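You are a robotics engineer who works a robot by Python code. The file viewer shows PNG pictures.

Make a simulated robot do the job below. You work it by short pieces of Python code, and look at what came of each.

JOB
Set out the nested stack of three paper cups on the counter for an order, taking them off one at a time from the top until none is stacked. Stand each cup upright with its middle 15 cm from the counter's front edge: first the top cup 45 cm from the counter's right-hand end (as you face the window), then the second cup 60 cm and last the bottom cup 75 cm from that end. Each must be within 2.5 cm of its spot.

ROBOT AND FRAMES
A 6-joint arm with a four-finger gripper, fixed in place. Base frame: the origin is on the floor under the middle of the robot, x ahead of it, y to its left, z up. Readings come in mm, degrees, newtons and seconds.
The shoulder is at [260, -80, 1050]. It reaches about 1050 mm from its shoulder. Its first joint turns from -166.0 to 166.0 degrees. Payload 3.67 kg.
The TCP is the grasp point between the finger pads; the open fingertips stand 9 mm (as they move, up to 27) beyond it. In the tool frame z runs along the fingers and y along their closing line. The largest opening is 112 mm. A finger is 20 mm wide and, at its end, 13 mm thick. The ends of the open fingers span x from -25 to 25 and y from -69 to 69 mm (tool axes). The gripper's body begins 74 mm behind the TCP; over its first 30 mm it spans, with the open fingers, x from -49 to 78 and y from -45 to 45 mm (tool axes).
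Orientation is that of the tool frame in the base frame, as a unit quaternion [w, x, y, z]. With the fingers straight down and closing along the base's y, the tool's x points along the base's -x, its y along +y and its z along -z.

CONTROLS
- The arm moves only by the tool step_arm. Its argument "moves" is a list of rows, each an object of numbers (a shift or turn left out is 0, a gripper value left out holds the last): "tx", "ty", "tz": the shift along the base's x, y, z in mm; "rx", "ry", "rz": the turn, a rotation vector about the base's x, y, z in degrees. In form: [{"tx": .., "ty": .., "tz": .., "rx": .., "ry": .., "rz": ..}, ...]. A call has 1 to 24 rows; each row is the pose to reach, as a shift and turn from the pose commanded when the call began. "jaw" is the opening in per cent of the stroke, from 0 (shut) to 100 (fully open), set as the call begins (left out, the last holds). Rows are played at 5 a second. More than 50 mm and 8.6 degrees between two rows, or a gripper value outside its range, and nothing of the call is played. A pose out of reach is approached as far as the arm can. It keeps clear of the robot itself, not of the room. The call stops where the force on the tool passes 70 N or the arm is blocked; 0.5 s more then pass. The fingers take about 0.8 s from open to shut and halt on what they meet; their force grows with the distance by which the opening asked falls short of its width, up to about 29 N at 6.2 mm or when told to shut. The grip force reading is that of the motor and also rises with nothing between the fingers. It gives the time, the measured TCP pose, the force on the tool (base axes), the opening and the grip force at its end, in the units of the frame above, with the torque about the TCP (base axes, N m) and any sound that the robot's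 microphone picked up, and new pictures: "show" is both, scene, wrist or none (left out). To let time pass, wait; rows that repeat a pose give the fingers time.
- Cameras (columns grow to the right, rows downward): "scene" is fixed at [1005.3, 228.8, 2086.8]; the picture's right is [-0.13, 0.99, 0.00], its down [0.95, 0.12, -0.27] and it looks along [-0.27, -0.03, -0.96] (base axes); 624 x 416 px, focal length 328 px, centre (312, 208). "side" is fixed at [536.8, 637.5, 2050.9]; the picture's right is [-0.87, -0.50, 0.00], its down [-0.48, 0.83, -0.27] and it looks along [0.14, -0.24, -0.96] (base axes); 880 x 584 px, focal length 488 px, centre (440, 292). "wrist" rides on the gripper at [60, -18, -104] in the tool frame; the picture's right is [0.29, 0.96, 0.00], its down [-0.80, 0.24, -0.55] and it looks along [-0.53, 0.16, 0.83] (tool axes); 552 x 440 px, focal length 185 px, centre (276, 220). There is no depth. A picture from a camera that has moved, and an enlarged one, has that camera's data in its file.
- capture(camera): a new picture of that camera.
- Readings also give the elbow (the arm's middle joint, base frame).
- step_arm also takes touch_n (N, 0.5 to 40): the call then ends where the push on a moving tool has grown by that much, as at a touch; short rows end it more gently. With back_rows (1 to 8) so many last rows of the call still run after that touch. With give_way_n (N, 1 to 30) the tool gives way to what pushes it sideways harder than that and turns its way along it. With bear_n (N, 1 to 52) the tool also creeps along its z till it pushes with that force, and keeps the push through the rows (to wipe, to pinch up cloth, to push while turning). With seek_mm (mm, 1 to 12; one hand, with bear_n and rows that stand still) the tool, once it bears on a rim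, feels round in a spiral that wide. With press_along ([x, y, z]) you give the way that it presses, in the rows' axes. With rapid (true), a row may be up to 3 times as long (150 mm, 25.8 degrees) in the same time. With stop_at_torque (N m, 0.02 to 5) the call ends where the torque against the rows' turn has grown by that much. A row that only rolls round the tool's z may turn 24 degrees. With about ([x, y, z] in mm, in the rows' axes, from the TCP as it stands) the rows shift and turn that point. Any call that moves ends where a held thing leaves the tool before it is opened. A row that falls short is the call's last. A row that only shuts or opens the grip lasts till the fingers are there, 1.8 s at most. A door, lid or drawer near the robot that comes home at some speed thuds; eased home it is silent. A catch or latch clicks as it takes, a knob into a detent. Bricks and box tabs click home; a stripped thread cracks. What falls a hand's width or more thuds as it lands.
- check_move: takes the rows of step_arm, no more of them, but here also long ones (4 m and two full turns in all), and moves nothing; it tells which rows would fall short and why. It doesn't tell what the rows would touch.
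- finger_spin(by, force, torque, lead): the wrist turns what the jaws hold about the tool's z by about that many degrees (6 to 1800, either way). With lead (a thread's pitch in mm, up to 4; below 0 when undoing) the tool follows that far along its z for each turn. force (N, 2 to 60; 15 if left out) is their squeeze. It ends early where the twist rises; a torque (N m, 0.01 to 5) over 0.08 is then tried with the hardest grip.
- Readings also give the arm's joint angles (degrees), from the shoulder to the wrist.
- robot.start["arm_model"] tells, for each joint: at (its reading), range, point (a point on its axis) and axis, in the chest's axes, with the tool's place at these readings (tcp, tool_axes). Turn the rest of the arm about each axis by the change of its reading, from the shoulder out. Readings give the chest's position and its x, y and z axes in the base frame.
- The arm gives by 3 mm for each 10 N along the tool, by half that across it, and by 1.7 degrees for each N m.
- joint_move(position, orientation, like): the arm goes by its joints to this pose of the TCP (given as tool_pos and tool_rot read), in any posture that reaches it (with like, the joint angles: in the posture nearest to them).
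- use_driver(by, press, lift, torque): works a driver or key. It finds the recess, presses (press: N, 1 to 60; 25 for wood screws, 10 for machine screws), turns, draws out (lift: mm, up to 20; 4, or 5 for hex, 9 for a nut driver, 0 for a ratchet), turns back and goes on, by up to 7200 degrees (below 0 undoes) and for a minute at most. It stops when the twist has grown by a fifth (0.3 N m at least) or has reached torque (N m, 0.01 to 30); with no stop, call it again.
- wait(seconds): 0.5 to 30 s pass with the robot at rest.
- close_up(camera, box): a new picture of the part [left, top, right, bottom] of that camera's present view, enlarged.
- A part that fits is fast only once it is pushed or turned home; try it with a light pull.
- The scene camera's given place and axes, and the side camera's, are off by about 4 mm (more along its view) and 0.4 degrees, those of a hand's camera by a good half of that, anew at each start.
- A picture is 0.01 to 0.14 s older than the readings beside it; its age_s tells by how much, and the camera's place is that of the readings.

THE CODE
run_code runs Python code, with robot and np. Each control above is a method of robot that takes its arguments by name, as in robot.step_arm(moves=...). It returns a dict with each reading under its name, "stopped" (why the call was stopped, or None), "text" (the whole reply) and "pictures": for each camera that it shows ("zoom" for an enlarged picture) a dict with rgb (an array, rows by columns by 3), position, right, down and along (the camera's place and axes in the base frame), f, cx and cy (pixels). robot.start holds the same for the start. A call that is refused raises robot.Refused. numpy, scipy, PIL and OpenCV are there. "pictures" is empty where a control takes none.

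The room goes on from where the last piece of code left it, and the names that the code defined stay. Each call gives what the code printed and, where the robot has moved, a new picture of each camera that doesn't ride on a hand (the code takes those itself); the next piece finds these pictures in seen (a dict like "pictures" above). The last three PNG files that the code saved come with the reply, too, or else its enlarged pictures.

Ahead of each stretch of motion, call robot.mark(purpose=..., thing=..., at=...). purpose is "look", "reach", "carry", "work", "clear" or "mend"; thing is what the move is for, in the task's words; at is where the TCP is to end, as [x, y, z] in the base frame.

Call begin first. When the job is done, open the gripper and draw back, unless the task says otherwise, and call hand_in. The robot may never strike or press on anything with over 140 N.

Request:
begin()

```text
The code runs in /workdir/runs/start0.
t: 0.0
tool_pos: [515.4, -39.3, 1213.0]
tool_rot: [-0.001, -0.001, 1.0, 0.002]
wrist_force: [-0.7, 0.2, -0.4]
torque: [0.01, 0.02, 0.01]
width: 112.0
grasp_force: 0.0
joint angles: [-24.8, -23.2, 0.0, 120.0, 0.0, 83.2, 24.8]
elbow: [142.0, -133.7, 1453.5]
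chest position: [261.5, -1.5, 1049.0]
chest axes: [[1.0, -0.0002, -0.0011], [0.0002, 1.0, 0.0004], [0.0011, -0.0004, 1.0]]
at 0 s; pictures: scene, side
```

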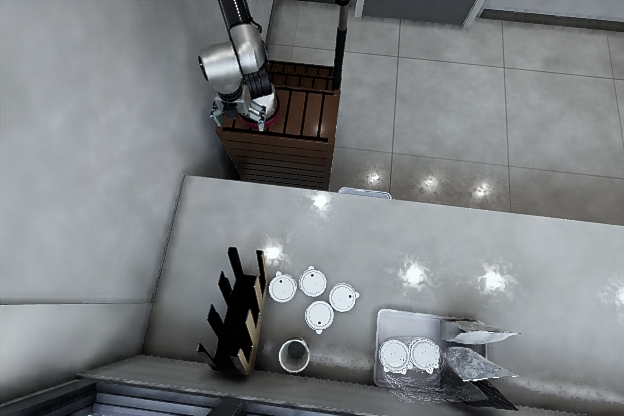

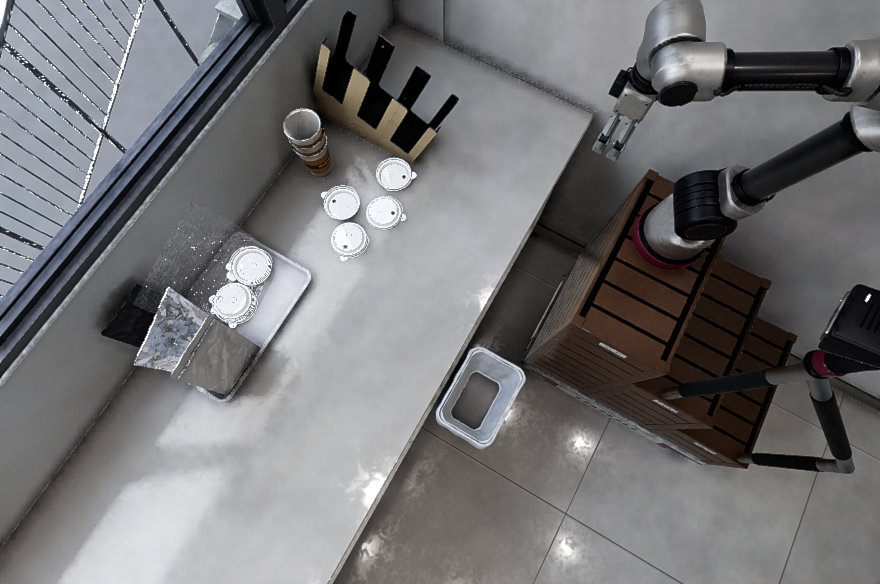

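```python
from PIL import Image
print(robot.start.keys())
print(robot.start['arm_model'])
print({k:{a:b for a,b in v.items() if a!='rgb'} for k,v in robot.start['pictures'].items()})
def save(p,name,scale=1):
    im=Image.fromarray(np.asarray(p['rgb']).astype(np.uint8))
    if scale!=1: im=im.resize((int(im.width*scale),int(im.height*scale)),Image.LANCZOS)
    im.save(name)
r=robot.close_up(camera='side',box=[255,95,375,185]); z1=r['pictures']['zoom']; save(z1,'z1.png'); print(r['text'],{a:b for a,b in z1.items() if a!='rgb'},z1['rgb'].shape)
r=robot.close_up(camera='scene',box=[255,320,335,390]); z2=r['pictures']['zoom']; save(z2,'z2.png');print({a:b for a,b in z2.items() if a!='rgb'},z2['rgb'].shape)
r=robot.capture(camera='wrist'); w0=r['pictures']['wrist']; save(w0,'w0.png',2)
```

```text
dict_keys(['stopped', 'text', 't', 'tool_pos', 'tool_rot', 'wrist_force', 'torque', 'width', 'grasp_force', 'joint angles', 'elbow', 'chest position', 'chest axes', 'pictures', 'arm_model'])
{'at': [-24.77, -23.24, 0.0, 119.96, 0.02, 83.23, 24.79], 'range': [[-164.0, 164.0], [-84.0, 118.0], [0.0, 0.0], [2.0, 147.0], [-164.0, 164.0], [-115.0, 115.0], [-172.0, 172.0]], 'point': [[-1.0, -79.7, -148.9], [-1.2, -79.6, 1.1], [-46.9, -100.6, 117.9], [-120.1, -134.1, 406.4], [-7.4, -82.1, 432.2], [252.1, -38.3, 402.5], [252.2, -38.3, 332.5]], 'axis': [[0.0011, -0.0004, -1.0], [-0.4191, 0.908, -0.0008], [0.0, 0.0, 0.0], [-0.4191, 0.908, -0.0008], [0.9019, 0.4161, -0.1161], [-0.419, 0.908, -0.0005], [0.0019, 0.0003, -1.0]], 'slides': [False, False, False, False, False, False, False], 'tcp': [252.6, -38.2, 166.0], 'tool_axes': [[-1.0, 0.0003, -0.0019], [0.0003, 1.0, 0.0003], [0.0019, 0.0003, -1.0]]}
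{'scene': {'position': array([1005.3,  228.8, 2086.8]), 'right': array([-0.1266,  0.992 ,  0.    ]), 'down': array([ 0.9545,  0.1218, -0.2722]), 'along': array([-0.27  , -0.0345, -0.9622]), 'f': 328.2, 'cx': 312.0, 'cy': 208.0, 'age_s': 0.048}, 'wrist': {'position': array([ 453.8,  -57.6, 1317.1]), 'right': array([-2.897e-01,  9.572e-01,  3.000e-04]), 'down': array([0.797 , 0.241 , 0.5537]), 'along': array([ 0.5299,  0.1606, -0.8327]), 'f': 184.6, 'cx': 276.0, 'cy': 220.0, 'age_s': 0.026}, 'side': {'position': array([ 536.8,  637.5, 2050.9]), 'right': array([-0.8677, -0.4971,  0.    ]), 'down': array([-0.4781,  0.8345, -0.274 ]), 'along': array([ 0.1362, -0.2377, -0.9617]), 'f': 488.1, 'cx': 440.0, 'cy': 292.0, 'age_s': 0.103}}
6.49 times; it has an f, cx and cy of its own {'position': array([ 536.8,  637.5, 2050.9]), 'right': array([-0.8677, -0.4971,  0.    ]), 'down': array([-0.4781,  0.8345, -0.274 ]), 'along': array([ 0.1362, -0.2377, -0.9617]), 'f': 3167.3, 'cx': 1251.1, 'cy': 1278.3, 'age_s': 0.103} (584, 880, 3)
{'position': array([1005.3,  228.8, 2086.8]), 'right': array([-0.1266,  0.992 ,  0.    ]), 'down': array([ 0.9545,  0.1218, -0.2722]), 'along': array([-0.27  , -0.0345, -0.9622]), 'f': 1950.6, 'cx': 413.0, 'cy': -665.6, 'age_s': 0.048} (416, 624, 3)
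at 0 s; pictures: z1.png, z2.png, w0.png
```

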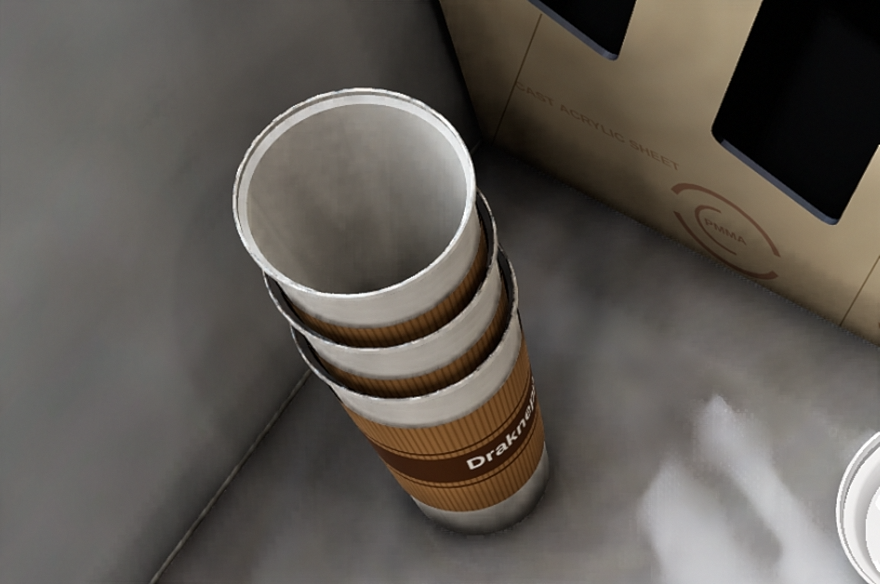

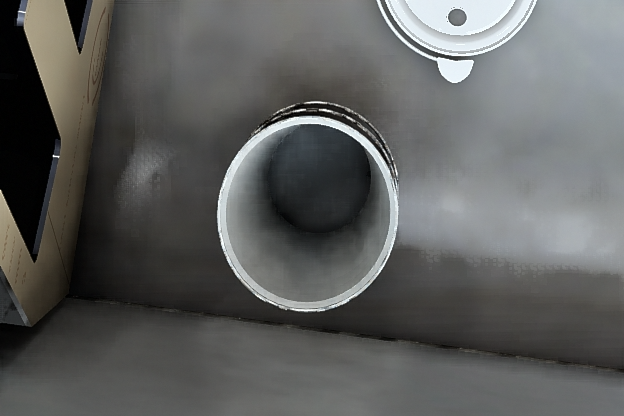

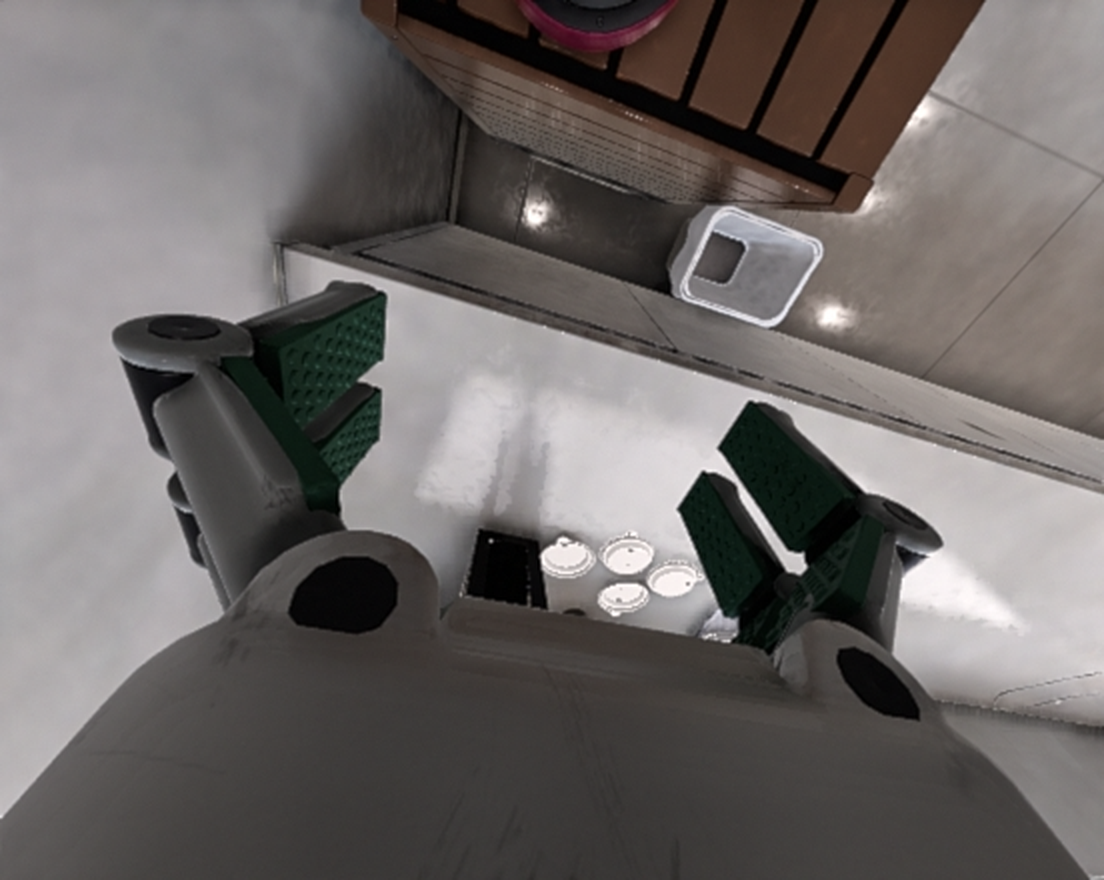

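```python
def ray(p,u,v):
    d=np.array(p['along'])+np.array(p['right'])*(u-p['cx'])/p['f']+np.array(p['down'])*(v-p['cy'])/p['f']
    return np.array(p['position'],float),d/np.linalg.norm(d)
def onz(p,u,v,z):
    o,d=ray(p,u,v); return o+d*(z-o[2])/d[2]
def tri(*obs):
    A=np.zeros((3,3));b=np.zeros(3);rs=[]
    for p,u,v in obs:
        o,d=ray(p,u,v);M=np.eye(3)-np.outer(d,d);A+=M;b+=M@o;rs.append((o,M))
    x=np.linalg.solve(A,b)
    return x,[float(np.linalg.norm(M@(x-o))) for o,M in rs]
def proj(p,X):
    X=np.asarray(X,float)-np.array(p['position'])
    z=X@np.array(p['along'])
    return np.stack([p['cx']+p['f']*(X@np.array(p['right']))/z,p['cy']+p['f']*(X@np.array(p['down']))/z],-1)
def zoom(cam,box,name):
    p=robot.close_up(camera=cam,box=box)['pictures']['zoom']; save(p,name); return p
z3=zoom('side',[310,150,445,270],'z3.png')
z4=zoom('scene',[258,255,372,340],'z4.png')
```

```text
at 0 s; pictures: z3.png, z4.png
```

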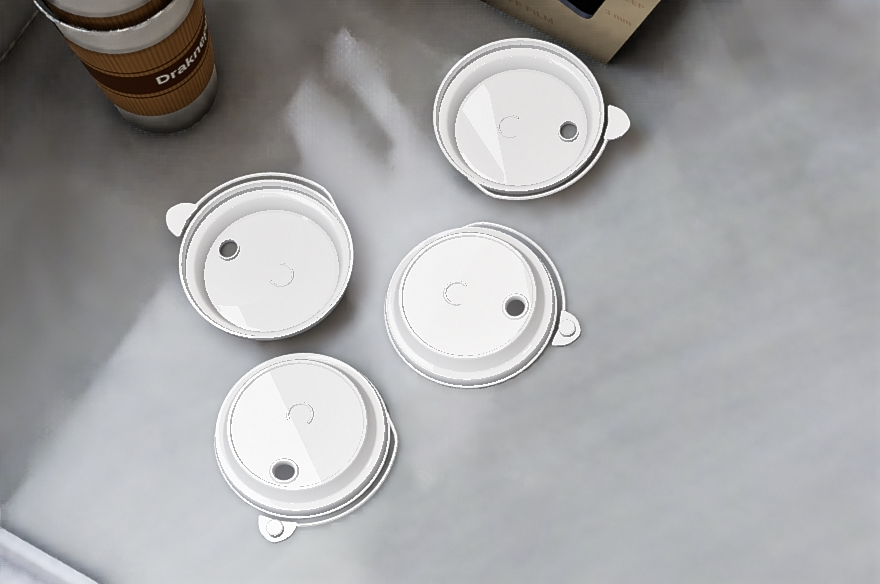

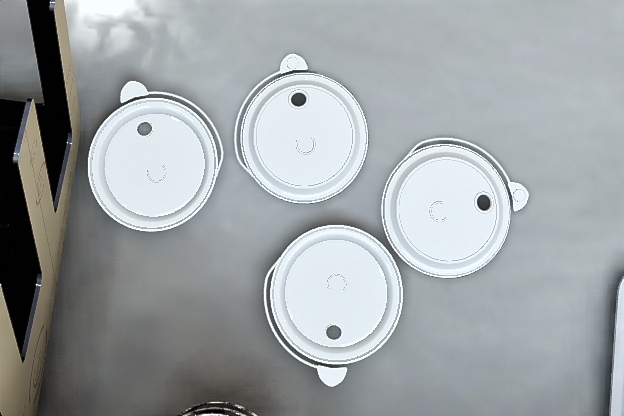

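```python
z5=zoom('side',[510,65,660,165],'z5.png')
z6=zoom('scene',[145,150,249,220],'z6.png')
z7=zoom('side',[230,0,500,180],'z7.png')
```

```text
at 0 s; pictures: z5.png, z6.png, z7.png
```

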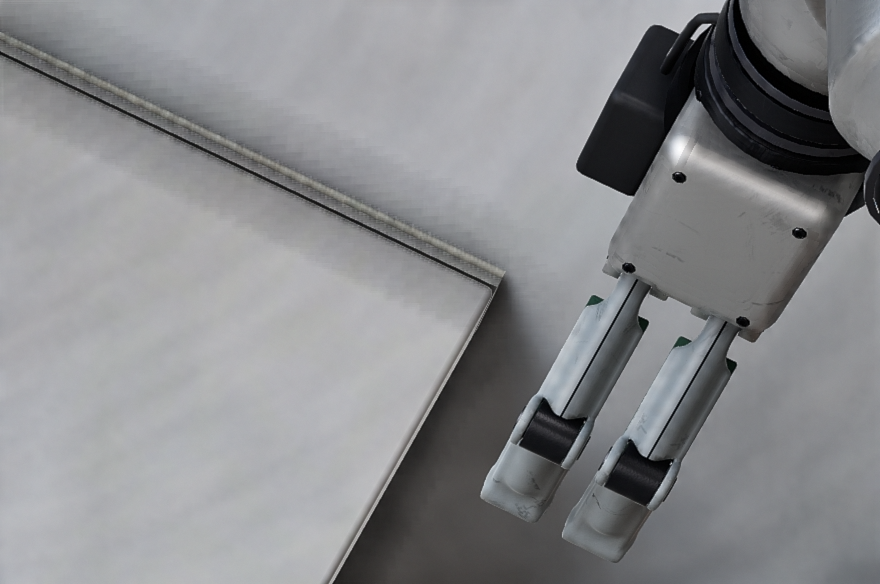

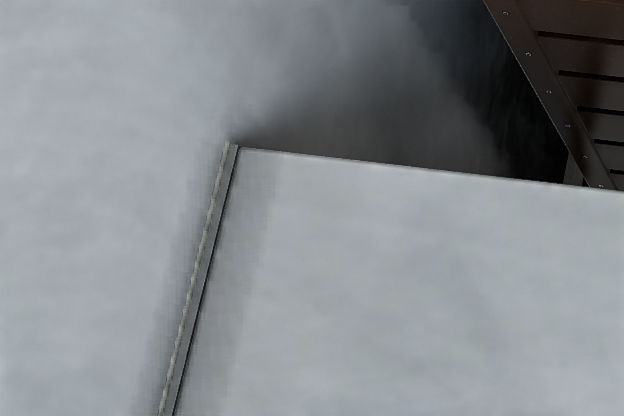

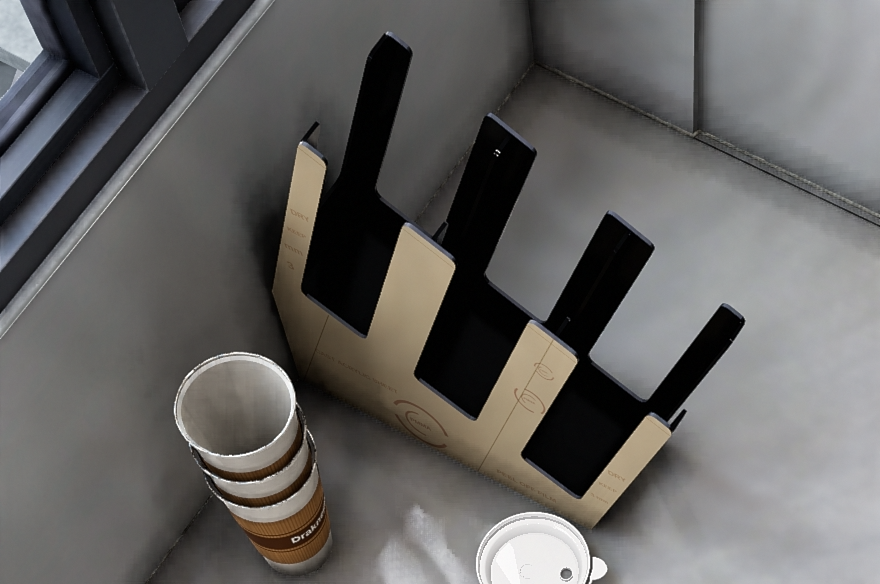

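```python
np.set_printoptions(precision=1,suppress=True)
S=robot.start['pictures']['scene'];D=robot.start['pictures']['side']
print('lid holes')
for a,b in [((568,130),(144,128)),((515,306),(298,99)),((284,470),(484,202)),((229,249),(334,332)),((566,327),(293,64)),((275,528),(518,195))]:
    print(tri((z3,*a),(z4,*b)))
print('corner',tri((z5,495,289),(z6,239,147)))
print('corner top',tri((z5,505,272),(z6,227,143)))
print('top rim',tri((z1,354,191),(z2,308,213)))
```

```text
lid holes
(array([952.2, 107.6, 859.6]), [1.6515626537594261, 1.6515626537596055])
(array([917.5, 219.1, 873.7]), [1.6026964120472444, 1.6026964120472185])
(array([973.2, 362.2, 877.6]), [1.0306695568039572, 1.0306695568041861])
(array([1076.3,  264.8,  861.7]), [0.42511159575242213, 0.4251115957524977])
(array([891.2, 211.8, 861.2]), [1.306708060436678, 1.3067080604367676])
(array([964.9, 388.5, 862.6]), [1.351647530279178, 1.3516475302791715])
corner (array([ 585.1, -342.4,  844.8]), [2.569375682366042, 2.5693756823658953])
corner top (array([ 584.9, -348.9,  850.2]), [2.249293609500133, 2.2492936094999267])
top rim (array([1163.9,  197.3, 1054.6]), [0.06373664947532671, 0.0637366494752063])
at 0 s; pictures: none, as the robot has not moved
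```

```python
save(z1,'z1b.png',2)
e1=zoom('side',[380,330,530,430],'e1.png')
e2=zoom('scene',[300,160,450,260],'e2.png')
```

```text
at 0 s; pictures: z1b.png, e1.png, e2.png
```

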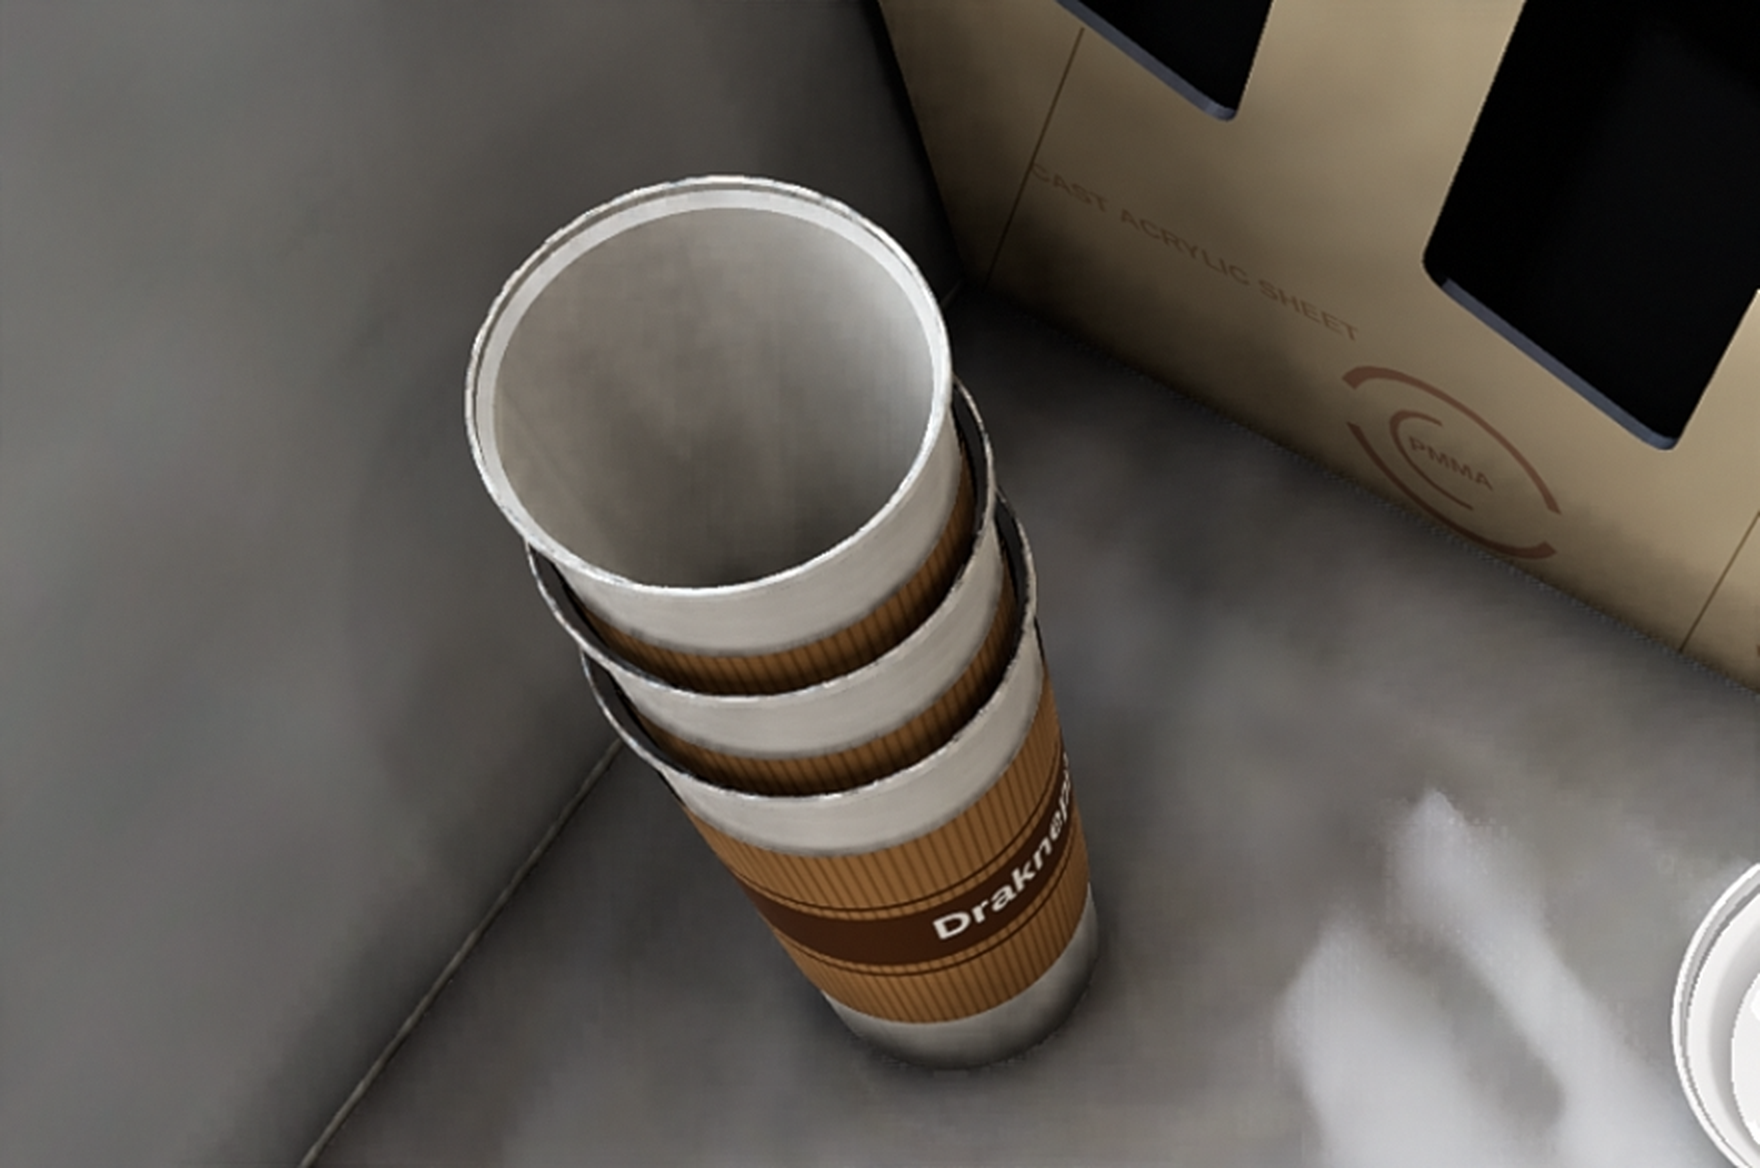

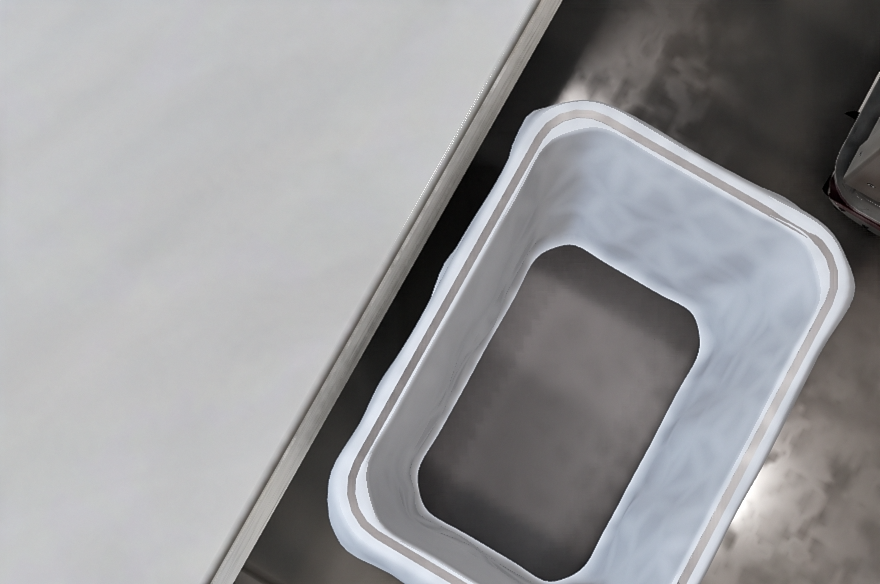

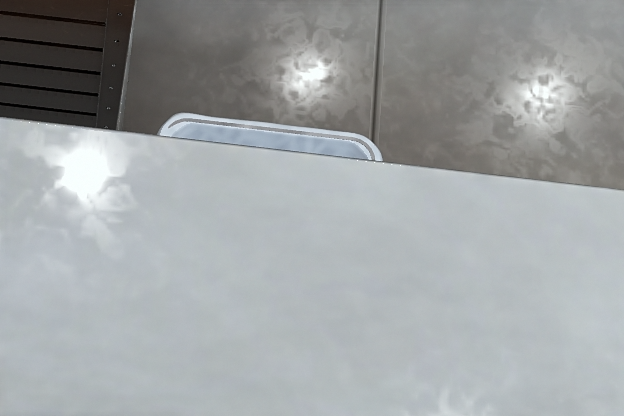

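```python
from scipy.optimize import least_squares
for zc in (850,856):
    print('zc',zc)
    for p,u,v in [(e1,540,0),(e1,210,583),(z5,495,289),(z5,328,583),(e2,0,117),(e2,623,189),(z6,239,147),(z6,623,190)]:
        print(' front',onz(p,u,v,zc))
    for p,u,v in [(z5,0,52),(z5,495,289),(z6,239,147),(z6,174,415),(z7,537,65)]:
        print(' end',onz(p,u,v,zc))
    for p,u,v in [(z1,152,583),(z1,308,373),(z2,70,297),(z2,623,368)]:
        print(' back',onz(p,u,v,zc))
top_side=np.array([(720,175),(466,405),(952,360),(700,592),(530,541),(840,565),(900,237),(545,240),(620,193),(820,190),(925,470),(600,580)])/2
top_scene=np.array([(218,215),(399,211),(308,312),(311,116),(245,146),(372,145),(372,281),(244,283)])
def circ_res(p,pts,c,r):
    return [np.linalg.norm(onz(p,u,v,c[2])[:2]-c[:2])-r for u,v in pts]
f=least_squares(lambda q:circ_res(z1,top_side,q[:3],q[3])+circ_res(z2,top_scene,q[:3],q[3]),[1164,197,1055,45]);print(f.x,f.fun)
C=f.x[:3];R=f.x[3]
r2=np.array([(527,555),(560,625),(620,672),(750,700),(860,678),(950,612),(997,490),(985,425)])/2
r3=np.array([(582,660),(615,735),(680,780),(790,802),(900,778),(980,722),(1037,590),(1025,530)])/2
for rr in (r2,r3):
    g=least_squares(lambda q:circ_res(z1,rr,np.array([C[0],C[1],q[0]]),R),[1000]);print(g.x,g.fun)
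    g=least_squares(lambda q:circ_res(z1,rr,np.array([C[0],q[1],q[0]]),q[2]),[1000,200,45]);print(g.x,g.fun)
bb=np.array([(840,1020),(890,1056),(960,1068),(1030,1048),(1080,1000),(1098,940)])/2
g=least_squares(lambda q:circ_res(z1,bb,np.array([C[0],C[1],q[0]]),q[1]),[850,30]);print(g.x,g.fun)
g=least_squares(lambda q:circ_res(z1,bb,np.array([q[0],q[1],855]),q[2]),[1160,200,30]);print(g.x,g.fun)
e3=zoom('scene',[170,235,340,416],'e3.png')
e4=zoom('side',[130,0,380,200],'e4.png')
```

```text
zc 850
 front [588.  386.5 850. ]
 front [588.3 663.8 850. ]
 front [ 586.4 -335.5  850. ]
 front [ 586.8 -149.3  850. ]
 front [582.6 126.6 850. ]
 front [579.4 719.5 850. ]
 front [ 584.9 -342.2  850. ]
 front [582.5 -78.3 850. ]
 end [ 860.2 -337.7  850. ]
 end [ 586.4 -335.5  850. ]
 end [ 584.9 -342.2  850. ]
 end [ 773.4 -341.   850. ]
 end [1253.4 -337.4  850. ]
 back [1259.1  306.6  850. ]
 back [1259.   191.3  850. ]
 back [1257.2   60.9  850. ]
 back [1253.6  381.8  850. ]
zc 856
 front [587.7 387.8 856. ]
 front [588.  663.7 856. ]
 front [ 586.1 -330.7  856. ]
 front [ 586.6 -145.3  856. ]
 front [584.7 127.1 856. ]
 front [581.4 717.1 856. ]
 front [ 587.  -339.5  856. ]
 front [584.6 -76.8 856. ]
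 end [ 858.6 -332.8  856. ]
 end [ 586.1 -330.7  856. ]
 end [ 587.  -339.5  856. ]
 end [ 774.5 -338.3  856. ]
 end [1249.8 -332.5  856. ]
 back [1255.5  308.3  856. ]
 back [1255.4  193.6  856. ]
 back [1255.9   61.7  856. ]
 back [1252.4  381.   856. ]
[1163.7  197.2 1054.3   44.1] [-0.1 -0.1 -0.2 -0.9  0.1  1.8  0.6  0.1  0.5  0.1  0.1 -0.2 -0.3  0.4
  0.2 -0.3 -0.7 -0.5 -0.2 -0.3]
[1019.8] [ 0.1  0.4 -0.1 -0.7  0.2  0.6  0.1 -0.4]
[1019.8  197.3   44.1] [ 0.1  0.4 -0.2 -0.7  0.2  0.6  0.1 -0.4]
[985.8] [-0.1  1.2  0.4 -0.2 -0.2 -0.1 -0.  -0.5]
[986.3 197.7  44.1] [-0.5  0.8  0.1 -0.4 -0.2  0.1  0.3 -0.2]
[859.8  29.9] [ 0.6  0.2  0.2  0.2 -0.3 -0.9]
[1166.3  196.2   29.7] [ 0.2 -0.2 -0.1  0.2  0.1 -0.2]
at 0 s; pictures: e3.png, e4.png
```

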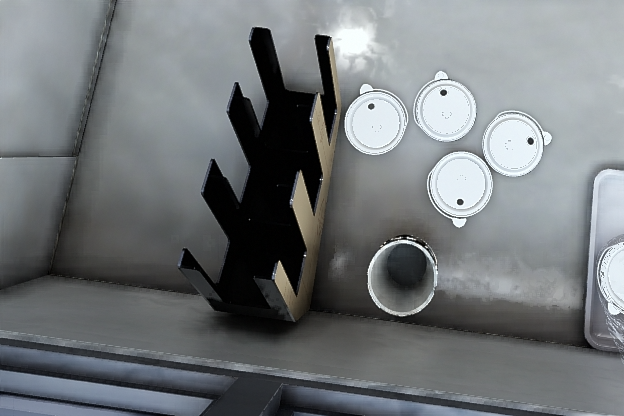

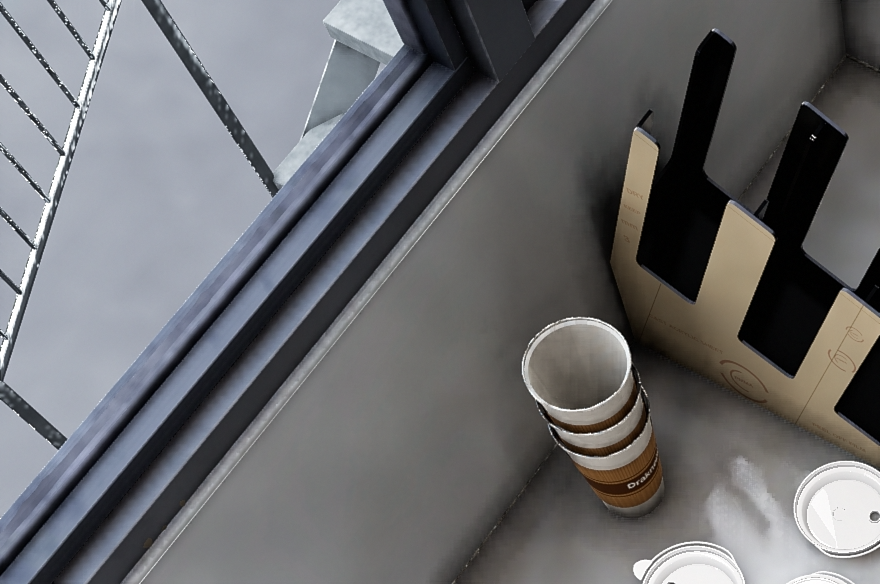

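```python
from scipy.spatial.transform import Rotation as Ro, Slerp
def q2R(q): return Ro.from_quat([q[1],q[2],q[3],q[0]])
P0=np.array(robot.start['tool_pos']);R0=q2R(robot.start['tool_rot'])
for yy,pts in [(-56,[(385,293),(383,358),(275,348),(300,425),(380,390),(379,437)]),(56,[(752,402),(719,447),(862,503),(800,550),(703,472),(679,510),(735,618)])]:
    for u,v in pts:
        o,d=ray(w0,u/2,v/2);o=R0.inv().apply(o-P0);d=R0.inv().apply(d)
        print(yy,o+d*(yy-o[1])/d[1])
print('holder')
for a,b in [((303,142),(272,277)),((325,162),(277,261)),((408,223),(292,203)),((455,262),(300,171)),((533,320),(311,120)),((577,358),(317,93)),((652,413),(328,45)),((671,430),(330,36))]:
    print(tri((z7,*a),(e3,*b)))
def ori(yaw,th):
    # fingers point along yaw, th below the level
    return Ro.from_euler('z',yaw,degrees=True)*Ro.from_euler('y',-(90-th),degrees=True)*Ro.from_matrix(np.diag([-1.,1,-1]))
def row(P,Rr,Pb,Rb):
    t=np.array(P)-Pb;rv=(Rr*Rb.inv()).as_rotvec(degrees=True)
    return dict(tx=float(t[0]),ty=float(t[1]),tz=float(t[2]),rx=float(rv[0]),ry=float(rv[1]),rz=float(rv[2]))
for th in (30,35,40):
    o=ori(17,th)
    rows=[row([1070,168,1120],o,P0,R0),row([1168,198,1065],o,P0,R0),row([1168,198,1180],o,P0,R0),row([1000,170,1170],ori(18,th),P0,R0),row([740,110,1060],ori(21,th),P0,R0),row([740,110,996],ori(21,th),P0,R0)]
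    print(th,robot.check_move(moves=rows))
```

```text
-56 [ 26.5 -56.    3.6]
-56 [  6.4 -56.    4.5]
-56 [ 28.1 -56.  -44.6]
-56 [  9.4 -56.  -39.8]
-56 [ -4.3 -56.    3.2]
-56 [-23.9 -56.    4.3]
56 [28.5 56.  -2.9]
56 [10.1 56.  -1.8]
56 [ 30.5  56.  -49.5]
56 [ 13.1  56.  -47.4]
56 [-0.8 56.  -2.1]
56 [-19.2  56.   -2.9]
56 [-14.5  56.  -48.1]
holder
(array([1164.2,   56.9, 1172.3]), [0.8853146105714556, 0.8853146105718146])
(array([1148.4,   57.7, 1163.6]), [0.7346522922374623, 0.7346522922373807])
(array([1086.2,   58.8, 1142.6]), [0.2141836545575502, 0.21418365455751004])
(array([1050.3,   59.1, 1126.1]), [0.11913354225109789, 0.11913354225113057])
(array([ 989.1,   58.6, 1104.1]), [0.7407743645990771, 0.7407743645990036])
(array([ 954.5,   57.5, 1084.6]), [1.4671870369951356, 1.4671870369951892])
(array([ 890.2,   60. , 1069.9]), [2.9758056629199237, 2.9758056629198646])
(array([ 876.1,   58.2, 1057.3]), [2.6352867353545677, 2.635286735354755])
30 {'stopped': None, 'text': "would fall short: row 1, 2, 3, 4, 5, 6 (row 1: the arm can't take that pose from this posture; short by 70.0 mm and 7.0 degrees; another posture of the arm reaches the last pose)", 'would fall short': "row 1, 2, 3, 4, 5, 6 (row 1: the arm can't take that pose from this posture; short by 70.0 mm and 7.0 degrees; another posture of the arm reaches the last pose)", 'pictures': {}}
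35 {'stopped': None, 'text': "would fall short: row 5, 6 (row 5: the arm can't take that pose from this posture; short by 271.0 mm and 3.0 degrees; another posture of the arm reaches the last pose)", 'would fall short': "row 5, 6 (row 5: the arm can't take that pose from this posture; short by 271.0 mm and 3.0 degrees; another posture of the arm reaches the last pose)", 'pictures': {}}
40 {'stopped': None, 'text': 'would fall short: row 3, 5, 6 (row 3: the arm is stretched; short by 31.0 mm and 0.0 degrees; another posture of the arm reaches the last pose)', 'would fall short': 'row 3, 5, 6 (row 3: the arm is stretched; short by 31.0 mm and 0.0 degrees; another posture of the arm reaches the last pose)', 'pictures': {}}
at 0 s; pictures: scene, side
```

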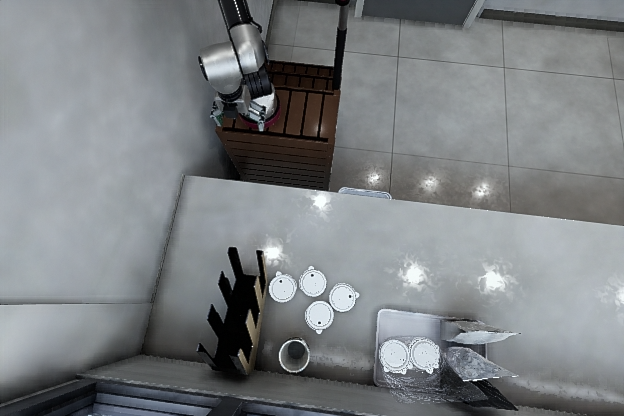

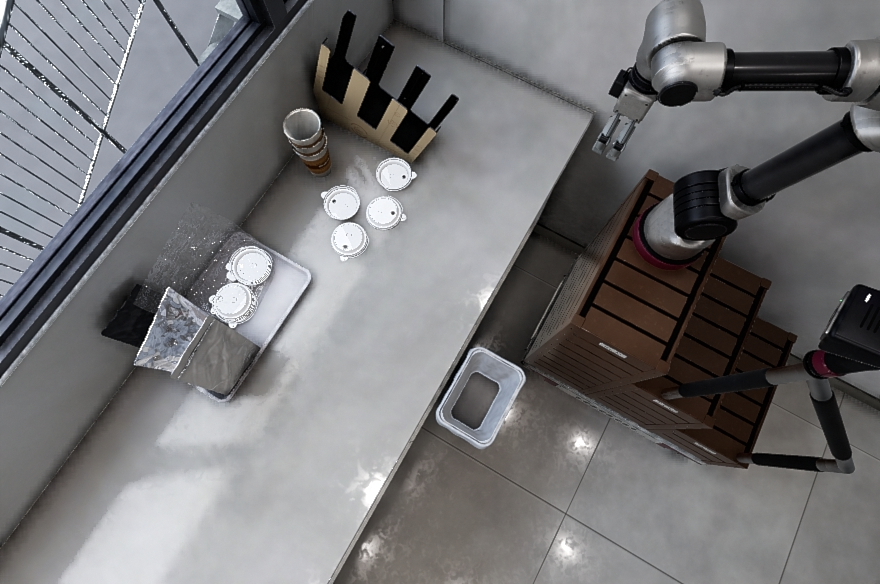

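```python
AM=robot.start['arm_model'];CP=np.array(robot.start['chest position']);CA=np.array(robot.start['chest axes']).T
def fk(q,pts=False):
    Rm=np.eye(3);t=np.zeros(3);out=[];Ts=[]
    for i in range(7):
        a=np.array(AM['axis'][i]);p=np.array(AM['point'][i])
        out.append(CP+CA@(Rm@p+t))
        if np.linalg.norm(a)>.5:
            Ri=Ro.from_rotvec(a/np.linalg.norm(a)*np.radians(q[i]-AM['at'][i])).as_matrix()
            t=t+Rm@(p-Ri@p);Rm=Rm@Ri
        Ts.append((Rm.copy(),t.copy()))
    P=CP+CA@(Rm@np.array(AM['tcp'])+t);Rr=Ro.from_matrix(CA@Rm@np.array(AM['tool_axes']).T)
    return (P,Rr,out,Ts) if pts else (P,Rr)
def ik(P,Rr,q0):
    idx=[0,1,3,4,5,6]
    def res(x):
        q=np.zeros(7);q[idx]=x;p,r=fk(q)
        return np.r_[p-P,(r*Rr.inv()).as_rotvec()*300]
    s=least_squares(res,np.array(q0,float)[idx],method='lm');q=np.zeros(7);q[idx]=s.x
    return q,np.linalg.norm(s.fun)
q0=np.array(robot.start['joint angles']);print(fk(q0)[0])
def sim(way,q,n=5):
    for (Pa,Ra),(Pb,Rb) in zip(way[:-1],way[1:]):
        sl=Slerp([0,1],Ro.concatenate([Ra,Rb]))
        for s in np.linspace(0,1,n+1)[1:]:
            P=np.array(Pa)*(1-s)+np.array(Pb)*s;q,e=ik(P,sl(s),q);print(P,q,round(e,1),'wrist',fk(q,True)[2][5])
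        print()
    return q
th=34
sim([(P0,R0),([1070,180,1120],ori(10,th)),([1168,198,1065],ori(10,th)),([1168,198,1175],ori(10,th)),([950,190,1175],ori(-10,th)),([740,110,1060],ori(-15,th)),([740,110,996],ori(-15,th))],q0,4)
a1=zoom('scene',[170,0,350,140],'a1.png');a2=zoom('side',[580,0,880,200],'a2.png')
```

```text
[ 514.4  -39.7 1214.3]
[ 654.    15.5 1189.8] [-26.3  -9.8   0.  115.2  -5.2  61.5  25.8] 0.0 wrist [ 597.4    8.6 1419.3]
[ 792.7   70.3 1166.5] [-26.6   4.2   0.  108.7 -13.4  41.2  29.9] 0.0 wrist [ 682.7   55.6 1375.3]
[ 931.4  125.2 1143.2] [-25.8  19.3   0.   99.9 -30.2  23.   42.5] 0.0 wrist [ 774.9  101.2 1319. ]
[1070.  180. 1120.] [-21.   36.3   0.   87.  -82.7   9.2  88.8] 0.0 wrist [ 876.9  145.9 1252.2]

[1094.5  184.5 1106.2] [-21.4  40.5   0.   81.4 -74.3   9.8  80.5] 0.0 wrist [ 901.4  150.4 1238.4]
[1119.   189.  1092.5] [-22.1  45.    0.   74.5 -63.2  11.2  69.5] 0.0 wrist [ 925.9  154.9 1224.7]
[1143.5  193.5 1078.8] [-22.6  50.    0.   66.  -50.8  13.5  57.2] 0.0 wrist [ 950.4  159.4 1210.9]
[1168.  198. 1065.] [-23.   55.7   0.   55.6 -39.3  17.1  45.4] 0.0 wrist [ 974.9  163.9 1197.2]

[1168.   198.  1092.5] [-23.4  55.2   0.   51.5 -32.2  21.1  38. ] 0.0 wrist [ 974.9  163.9 1224.7]
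[1168.  198. 1120.] [-23.6  55.    0.   47.  -27.2  25.3  32.6] 0.0 wrist [ 974.9  163.9 1252.2]
[1168.   198.  1147.5] [-23.7  55.3   0.   41.7 -23.3  29.9  28.2] 0.0 wrist [ 974.9  163.9 1279.7]
[1168.  198. 1175.] [-23.9  56.4   0.   34.7 -20.1  35.3  24.4] 0.0 wrist [ 974.9  163.9 1307.2]

[1113.5  196.  1175. ] [-25.7  43.4   0.   63.1 -42.8  25.5  51.8] 0.0 wrist [ 918.1  178.9 1307.2]
[1059.  194. 1175.] [-27.3  35.3   0.   79.4 -62.3  25.4  76. ] 0.0 wrist [ 862.9  194.  1307.2]
[1004.5  192.  1175. ] [-29.8  29.1   0.   90.5 -72.4  29.8  91.2] 0.0 wrist [ 809.1  209.1 1307.2]
[ 950.  190. 1175.] [-33.2  23.9   0.   98.9 -75.9  35.8 100.6] 0.0 wrist [ 756.9  224.  1307.2]

[ 897.5  170.  1146.2] [-33.6  18.7   0.  111.7 -85.5  35.9 113.6] 0.0 wrist [ 705.1  208.2 1278.4]
[ 845.   150.  1117.5] [-34.4  14.3   0.  122.9 -93.3  37.3 125. ] 0.0 wrist [ 653.5  192.4 1249.7]
[ 792.5  130.  1088.8] [-35.5  10.6   0.  133.  -99.3  39.6 135.1] 0.0 wrist [ 602.   176.6 1220.9]
[ 740.  110. 1060.] [ -37.3    7.8    0.   142.3 -103.7   42.5  144.3] 0.0 wrist [ 550.5  160.7 1192.2]

[ 740.  110. 1044.] [ -36.8    9.6    0.   143.  -107.    42.9  148. ] 0.0 wrist [ 550.5  160.7 1176.2]
[ 740.  110. 1028.] [ -36.2   11.5    0.   143.6 -110.1   43.5  151.6] 0.0 wrist [ 550.5  160.7 1160.1]
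[ 740.  110. 1012.] [ -35.7   13.6    0.   144.1 -113.1   44.2  155.1] 0.0 wrist [ 550.5  160.7 1144.1]
[740. 110. 996.] [ -35.2   15.7    0.   144.5 -115.9   45.1  158.5] 0.0 wrist [ 550.5  160.7 1128.1]
at 0 s; pictures: a1.png, a2.png
```

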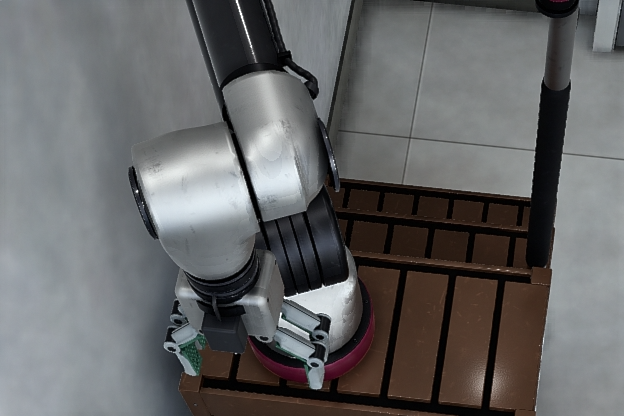

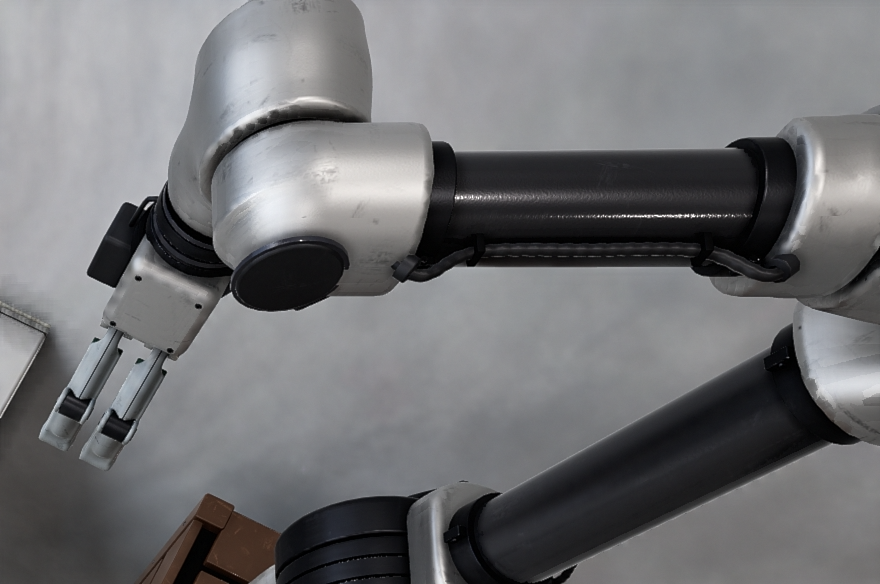

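```python
def path(way,vmax=42,wmax=7,acc=14,blend=40,vend=None):
    # way: list of (P,R); straight legs with rounded corners, eased; returns poses at 5 Hz
    Ps=[np.array(w[0],float) for w in way];Rb=way[0][1]
    X=[np.r_[p,(w[1]*Rb.inv()).as_rotvec(degrees=True)*vmax/wmax] for p,w in zip(Ps,way)]
    bl=blend if hasattr(blend,'__len__') else [blend]*(len(X)-2)
    pts=[X[0]]
    for i in range(1,len(X)-1):
        la=np.linalg.norm(Ps[i]-Ps[i-1]);lb=np.linalg.norm(Ps[i+1]-Ps[i]);b=bl[i-1]
        ba,bb=b if hasattr(b,'__len__') else (b,b)
        A=X[i]+(X[i-1]-X[i])*min(ba/la,.5 if i>1 else 1);B=X[i]+(X[i+1]-X[i])*min(bb/lb,.5 if i<len(X)-2 else 1)
        for s in np.linspace(0,1,15): pts.append((1-s)**2*A+2*s*(1-s)*X[i]+s*s*B)
    pts.append(X[-1]);pts=np.array(pts);d=np.diff(pts,axis=0)
    L=np.r_[0,np.cumsum(np.maximum(np.linalg.norm(d[:,:3],axis=1),np.linalg.norm(d[:,3:],axis=1))+1e-9)]
    n=1
    while True:
        k=np.arange(n)+.5;v=np.minimum(vmax,np.minimum(acc*k,acc*(n-k)))
        if v.sum()>=L[-1]:break
        n+=1
    s=np.cumsum(v)/v.sum()*L[-1]
    Y=np.stack([np.interp(s,L,pts[:,j]) for j in range(6)],1)
    return [(y[:3],Ro.from_rotvec(y[3:]*wmax/vmax,degrees=True)*Rb) for y in Y]
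Pc=P0.copy();Rc=R0;last=robot.start
def rows_of(poses): return [row(p,r,Pc,Rc) for p,r in poses]
def simp(poses,q,show=True):
    for p,r in poses:
        qn,e=ik(p,r,q)
        if show: print(p,qn,'dq',round(np.abs(qn-q).max(),1),'e',round(e,1))
        q=qn
    return q
def go(poses,**kw):
    global Pc,Rc,last
    r=robot.step_arm(moves=rows_of(poses),**kw);last=r
    if r['stopped']: Pc=np.array(r['tool_pos']);Rc=q2R(r['tool_rot'])
    else: Pc,Rc=np.array(poses[-1][0],float),poses[-1][1]
    print(r['text']);return r
G1=ori(5,32);off=np.array([13,0,-2.])
T1=C-G1.apply(off);print(T1)
pre1=T1+Ro.from_euler('z',5,degrees=True).apply([-90,0,30])
p_in=path([(P0,R0),([830,150,1165],ori(-4,55)),(pre1,G1)],blend=150)
print(len(p_in));q=simp(p_in,q0)
print(robot.check_move(moves=rows_of(p_in))['text'])
p2=path([(pre1,G1),(T1,G1)],vmax=25);q=simp(p2,q);print()
L1=ori(-15,32);D1=np.array([735,109,986])-L1.apply(off)
p3=path([(T1,G1),(T1+[0,0,125],G1),([950,185,1180],ori(-10,32)),(D1+[0,0,80],L1),(D1+[0,0,12],L1)],blend=[(15,40),100,(80,40)]);q=simp(p3,q);print(len(p3))
allp=p_in[2::3]+[p_in[-1],p2[-1]]+p3[1::2]+[p3[-1]]
print(len(allp),robot.check_move(moves=rows_of(allp))['text'])
```

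```text
[1172.2  198.  1064.3]
19
[ 521.   -35.9 1212.1] [-25.  -22.5   0.  119.8  -0.   82.1  24.9] dq 1.1 e 0.0
[ 537.8  -25.8 1209.6] [-26.2 -20.9   0.  119.3  -1.   79.4  26.5] dq 2.7 e 0.0
[ 565.7   -9.  1205.3] [-28.  -18.2   0.  118.5  -2.7  74.9  29.1] dq 4.5 e 0.0
[ 599.2   11.2 1200.2] [-29.8 -14.8   0.  117.3  -5.1  69.6  32.2] dq 5.3 e 0.0
[ 632.8   31.3 1195.1] [-31.3 -11.3   0.  116.1  -7.9  64.5  35.4] dq 5.1 e 0.0
[ 666.3   51.5 1190. ] [-32.6  -7.7   0.  114.8 -11.   59.6  38.9] dq 4.9 e 0.0
[ 699.9   71.7 1184.9] [-33.6  -4.    0.  113.3 -14.7  55.   42.6] dq 4.7 e 0.0
[ 733.8   91.1 1179.4] [-34.2  -0.2   0.  111.6 -18.8  50.5  46.5] dq 4.5 e 0.0
[ 768.5  108.8 1173.2] [-34.4   3.6   0.  109.9 -23.2  46.   50.4] dq 4.5 e 0.0
[ 804.   124.7 1166.2] [-34.2   7.6   0.  108.1 -28.2  41.6  54.3] dq 4.9 e 0.0
[ 840.1  138.7 1158.5] [-33.5  11.6   0.  106.2 -33.7  37.2  58.4] dq 5.5 e 0.0
[ 876.7  150.7 1150. ] [-32.5  15.6   0.  104.2 -40.   32.8  63. ] dq 6.3 e 0.0
[ 913.7  160.8 1140.8] [-31.1  19.7   0.  102.  -47.3  28.5  68.4] dq 7.3 e 0.0
[ 951.1  168.9 1131. ] [-29.3  23.8   0.   99.7 -56.   24.4  74.8] dq 8.8 e 0.0
[ 988.6  175.2 1120.6] [-27.1  28.1   0.   96.9 -66.7  20.5  82.7] dq 10.7 e 0.0
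[1026.2  181.2 1110.1] [-24.7  32.6   0.   93.3 -79.4  17.2  92.6] dq 12.7 e 0.0
[1057.5  186.2 1101.3] [-22.7  36.6   0.   89.4 -90.8  15.2 101.6] dq 11.4 e 0.0
[1076.3  189.1 1096. ] [-21.6  39.1   0.   86.5 -97.4  14.2 106.9] dq 6.7 e 0.0
[1082.6  190.1 1094.3] [-21.2  40.    0.   85.5 -99.6  13.9 108.6] dq 2.1 e 0.0
every row is in reach
[1088.5  190.7 1092.3] [-21.2  40.9   0.   84.2 -98.   13.8 107. ] dq 1.7 e 0.0
[1106.3  192.2 1086.4] [-21.4  43.6   0.   80.  -92.3  13.8 101.3] dq 5.7 e 0.0
[1127.4  194.1 1079.3] [-21.7  47.1   0.   74.5 -84.   14.2  92.8] dq 8.5 e 0.0
[1148.5  195.9 1072.2] [-22.2  51.    0.   67.8 -73.5  15.1  82.3] dq 10.5 e 0.0
[1166.3  197.5 1066.3] [-22.7  54.7   0.   60.9 -63.4  16.7  71.9] dq 10.3 e 0.0
[1172.2  198.  1064.3] [-22.8  56.1   0.   58.2 -59.8  17.4  68.3] dq 3.7 e 0.0

[1172.2  198.  1070.9] [-23.   55.9   0.   57.4 -57.2  18.1  65.7] dq 2.6 e 0.0
[1172.2  198.  1090.8] [-23.5  55.5   0.   54.5 -50.3  20.5  58.5] dq 7.1 e 0.0
[1172.2  198.  1123.9] [-24.1  55.3   0.   48.9 -41.1  24.9  48.8] dq 9.8 e 0.0
[1172.2  198.  1163.6] [-24.6  56.1   0.   40.3 -32.9  31.5  39.5] dq 9.2 e 0.0
[1149.2  196.6 1187.4] [-25.3  50.3   0.   48.7 -38.3  30.6  46.2] dq 8.4 e 0.0
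[1109.6  194.3 1186.7] [-26.2  42.4   0.   65.5 -53.4  26.9  64.3] dq 18.2 e 0.0
[1069.9  192.  1185. ] [-27.1  36.4   0.   77.3 -65.5  26.9  79.4] dq 15.0 e 0.0
[1030.3  189.4 1182.9] [-28.4  31.5   0.   86.5 -73.7  28.7  90.6] dq 11.2 e 0.0
[ 991.2  184.9 1178.2] [-29.8  27.1   0.   94.6 -79.5  31.   99.4] dq 8.8 e 0.0
[ 952.8  178.2 1170.1] [-31.2  23.2   0.  102.2 -84.   33.3 106.9] dq 7.6 e 0.0
[ 915.8  169.3 1158.9] [-32.3  19.6   0.  109.4 -88.   35.2 113.7] dq 7.3 e 0.0
[ 880.4  158.4 1144.6] [-33.2  16.4   0.  116.5 -91.9  36.8 120.2] dq 7.0 e 0.0
[ 846.5  145.8 1127.9] [-33.9  13.5   0.  123.3 -95.9  38.1 126.6] dq 6.8 e 0.0
[ 812.9  133.1 1111. ] [-34.6  11.    0.  129.7 -99.3  39.7 132.5] dq 6.4 e 0.0
[ 780.4  120.8 1091.9] [ -35.5    9.     0.   135.8 -102.5   41.4  138.4] dq 6.1 e 0.0
[ 753.   110.4 1065.3] [ -36.2    8.8    0.   141.2 -106.7   43.4  145.6] dq 7.2 e 0.0
[ 743.3  106.8 1034.5] [ -35.7   11.4    0.   143.9 -112.1   45.1  152.8] dq 7.2 e 0.0
[ 743.3  106.8 1014.6] [ -35.1   14.     0.   144.5 -115.5   46.2  157. ] dq 4.2 e 0.0
[ 743.3  106.8 1008. ] [ -35.    14.8    0.   144.6 -116.6   46.6  158.3] dq 1.3 e 0.0
19
18 every row is in reach
at 0 s; pictures: scene, side
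```

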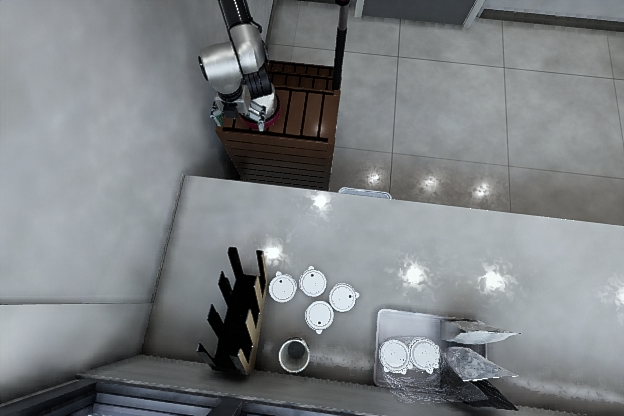

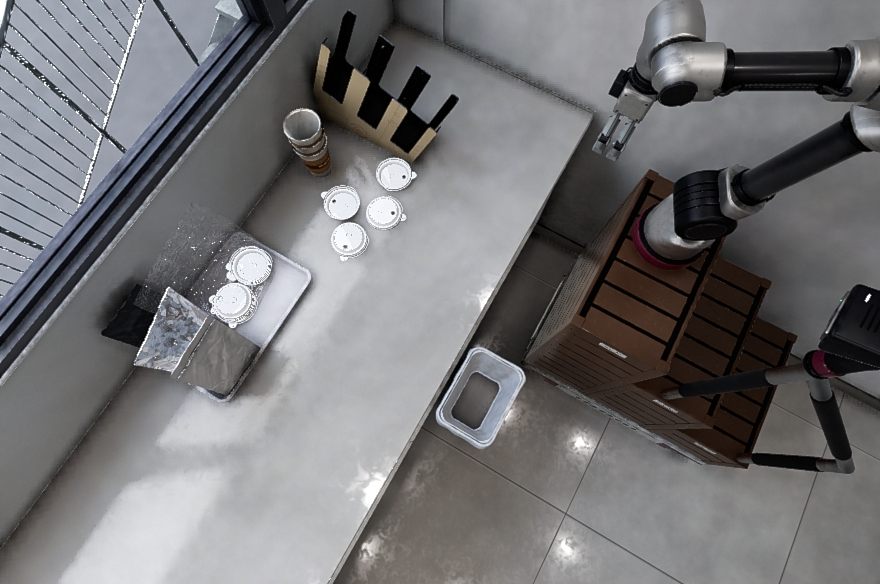

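```python
p_in=path([(P0,R0),([830,165,1165],ori(-2,55)),(pre1,G1)],blend=150)
robot.mark(purpose='reach',thing='top cup',at=[float(x) for x in T1])
r=go(p_in,jaw=100,show='wrist');w1=r['pictures']['wrist']
from PIL import ImageDraw
def circ(c,r,n=90):
    a=np.linspace(0,2*np.pi,n);return np.array(c)+r*np.stack([np.cos(a),np.sin(a),0*a],1)
def over(p,curves,name,scale=2):
    im=Image.fromarray(np.asarray(p['rgb']).astype(np.uint8));im=im.resize((int(im.width*scale),int(im.height*scale)),Image.LANCZOS);d=ImageDraw.Draw(im)
    for c in curves:
        for u,v in proj(p,c)*scale: d.ellipse([u-1,v-1,u+1,v+1],fill=(255,0,0))
    im.save(name)
model=[circ(C,R),circ([C[0],C[1],1020],R),circ([C[0],C[1],986],R),circ([C[0],C[1],856],30)]
over(w1,model,'w1.png')
wz=robot.close_up(camera='wrist',box=[140,50,390,250])['pictures']['zoom'];over(wz,model,'wz.png')
```

```text
t: 5.0
tool_pos: [1080.6, 191.2, 1094.8]
tool_rot: [0.485, -0.039, 0.874, 0.02]
wrist_force: [0.2, -0.1, -0.4]
torque: [0.02, 0.02, 0.02]
width: 112.0
grasp_force: 0.1
joint angles: [-21.3, 39.3, 0.0, 86.0, -99.9, 14.1, 108.9]
elbow: [537.7, 25.5, 1351.4]
joints allow a turn about the tool's z of: [60.0, -280.0]
chest position: [262.4, 1.0, 1048.1]
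chest axes: [[1.0, 0.0, -0.0018], [0.0, 1.0, -0.0003], [0.0018, 0.0003, 1.0]]
at 5 s; pictures: scene, side, w1.png, wz.png
```

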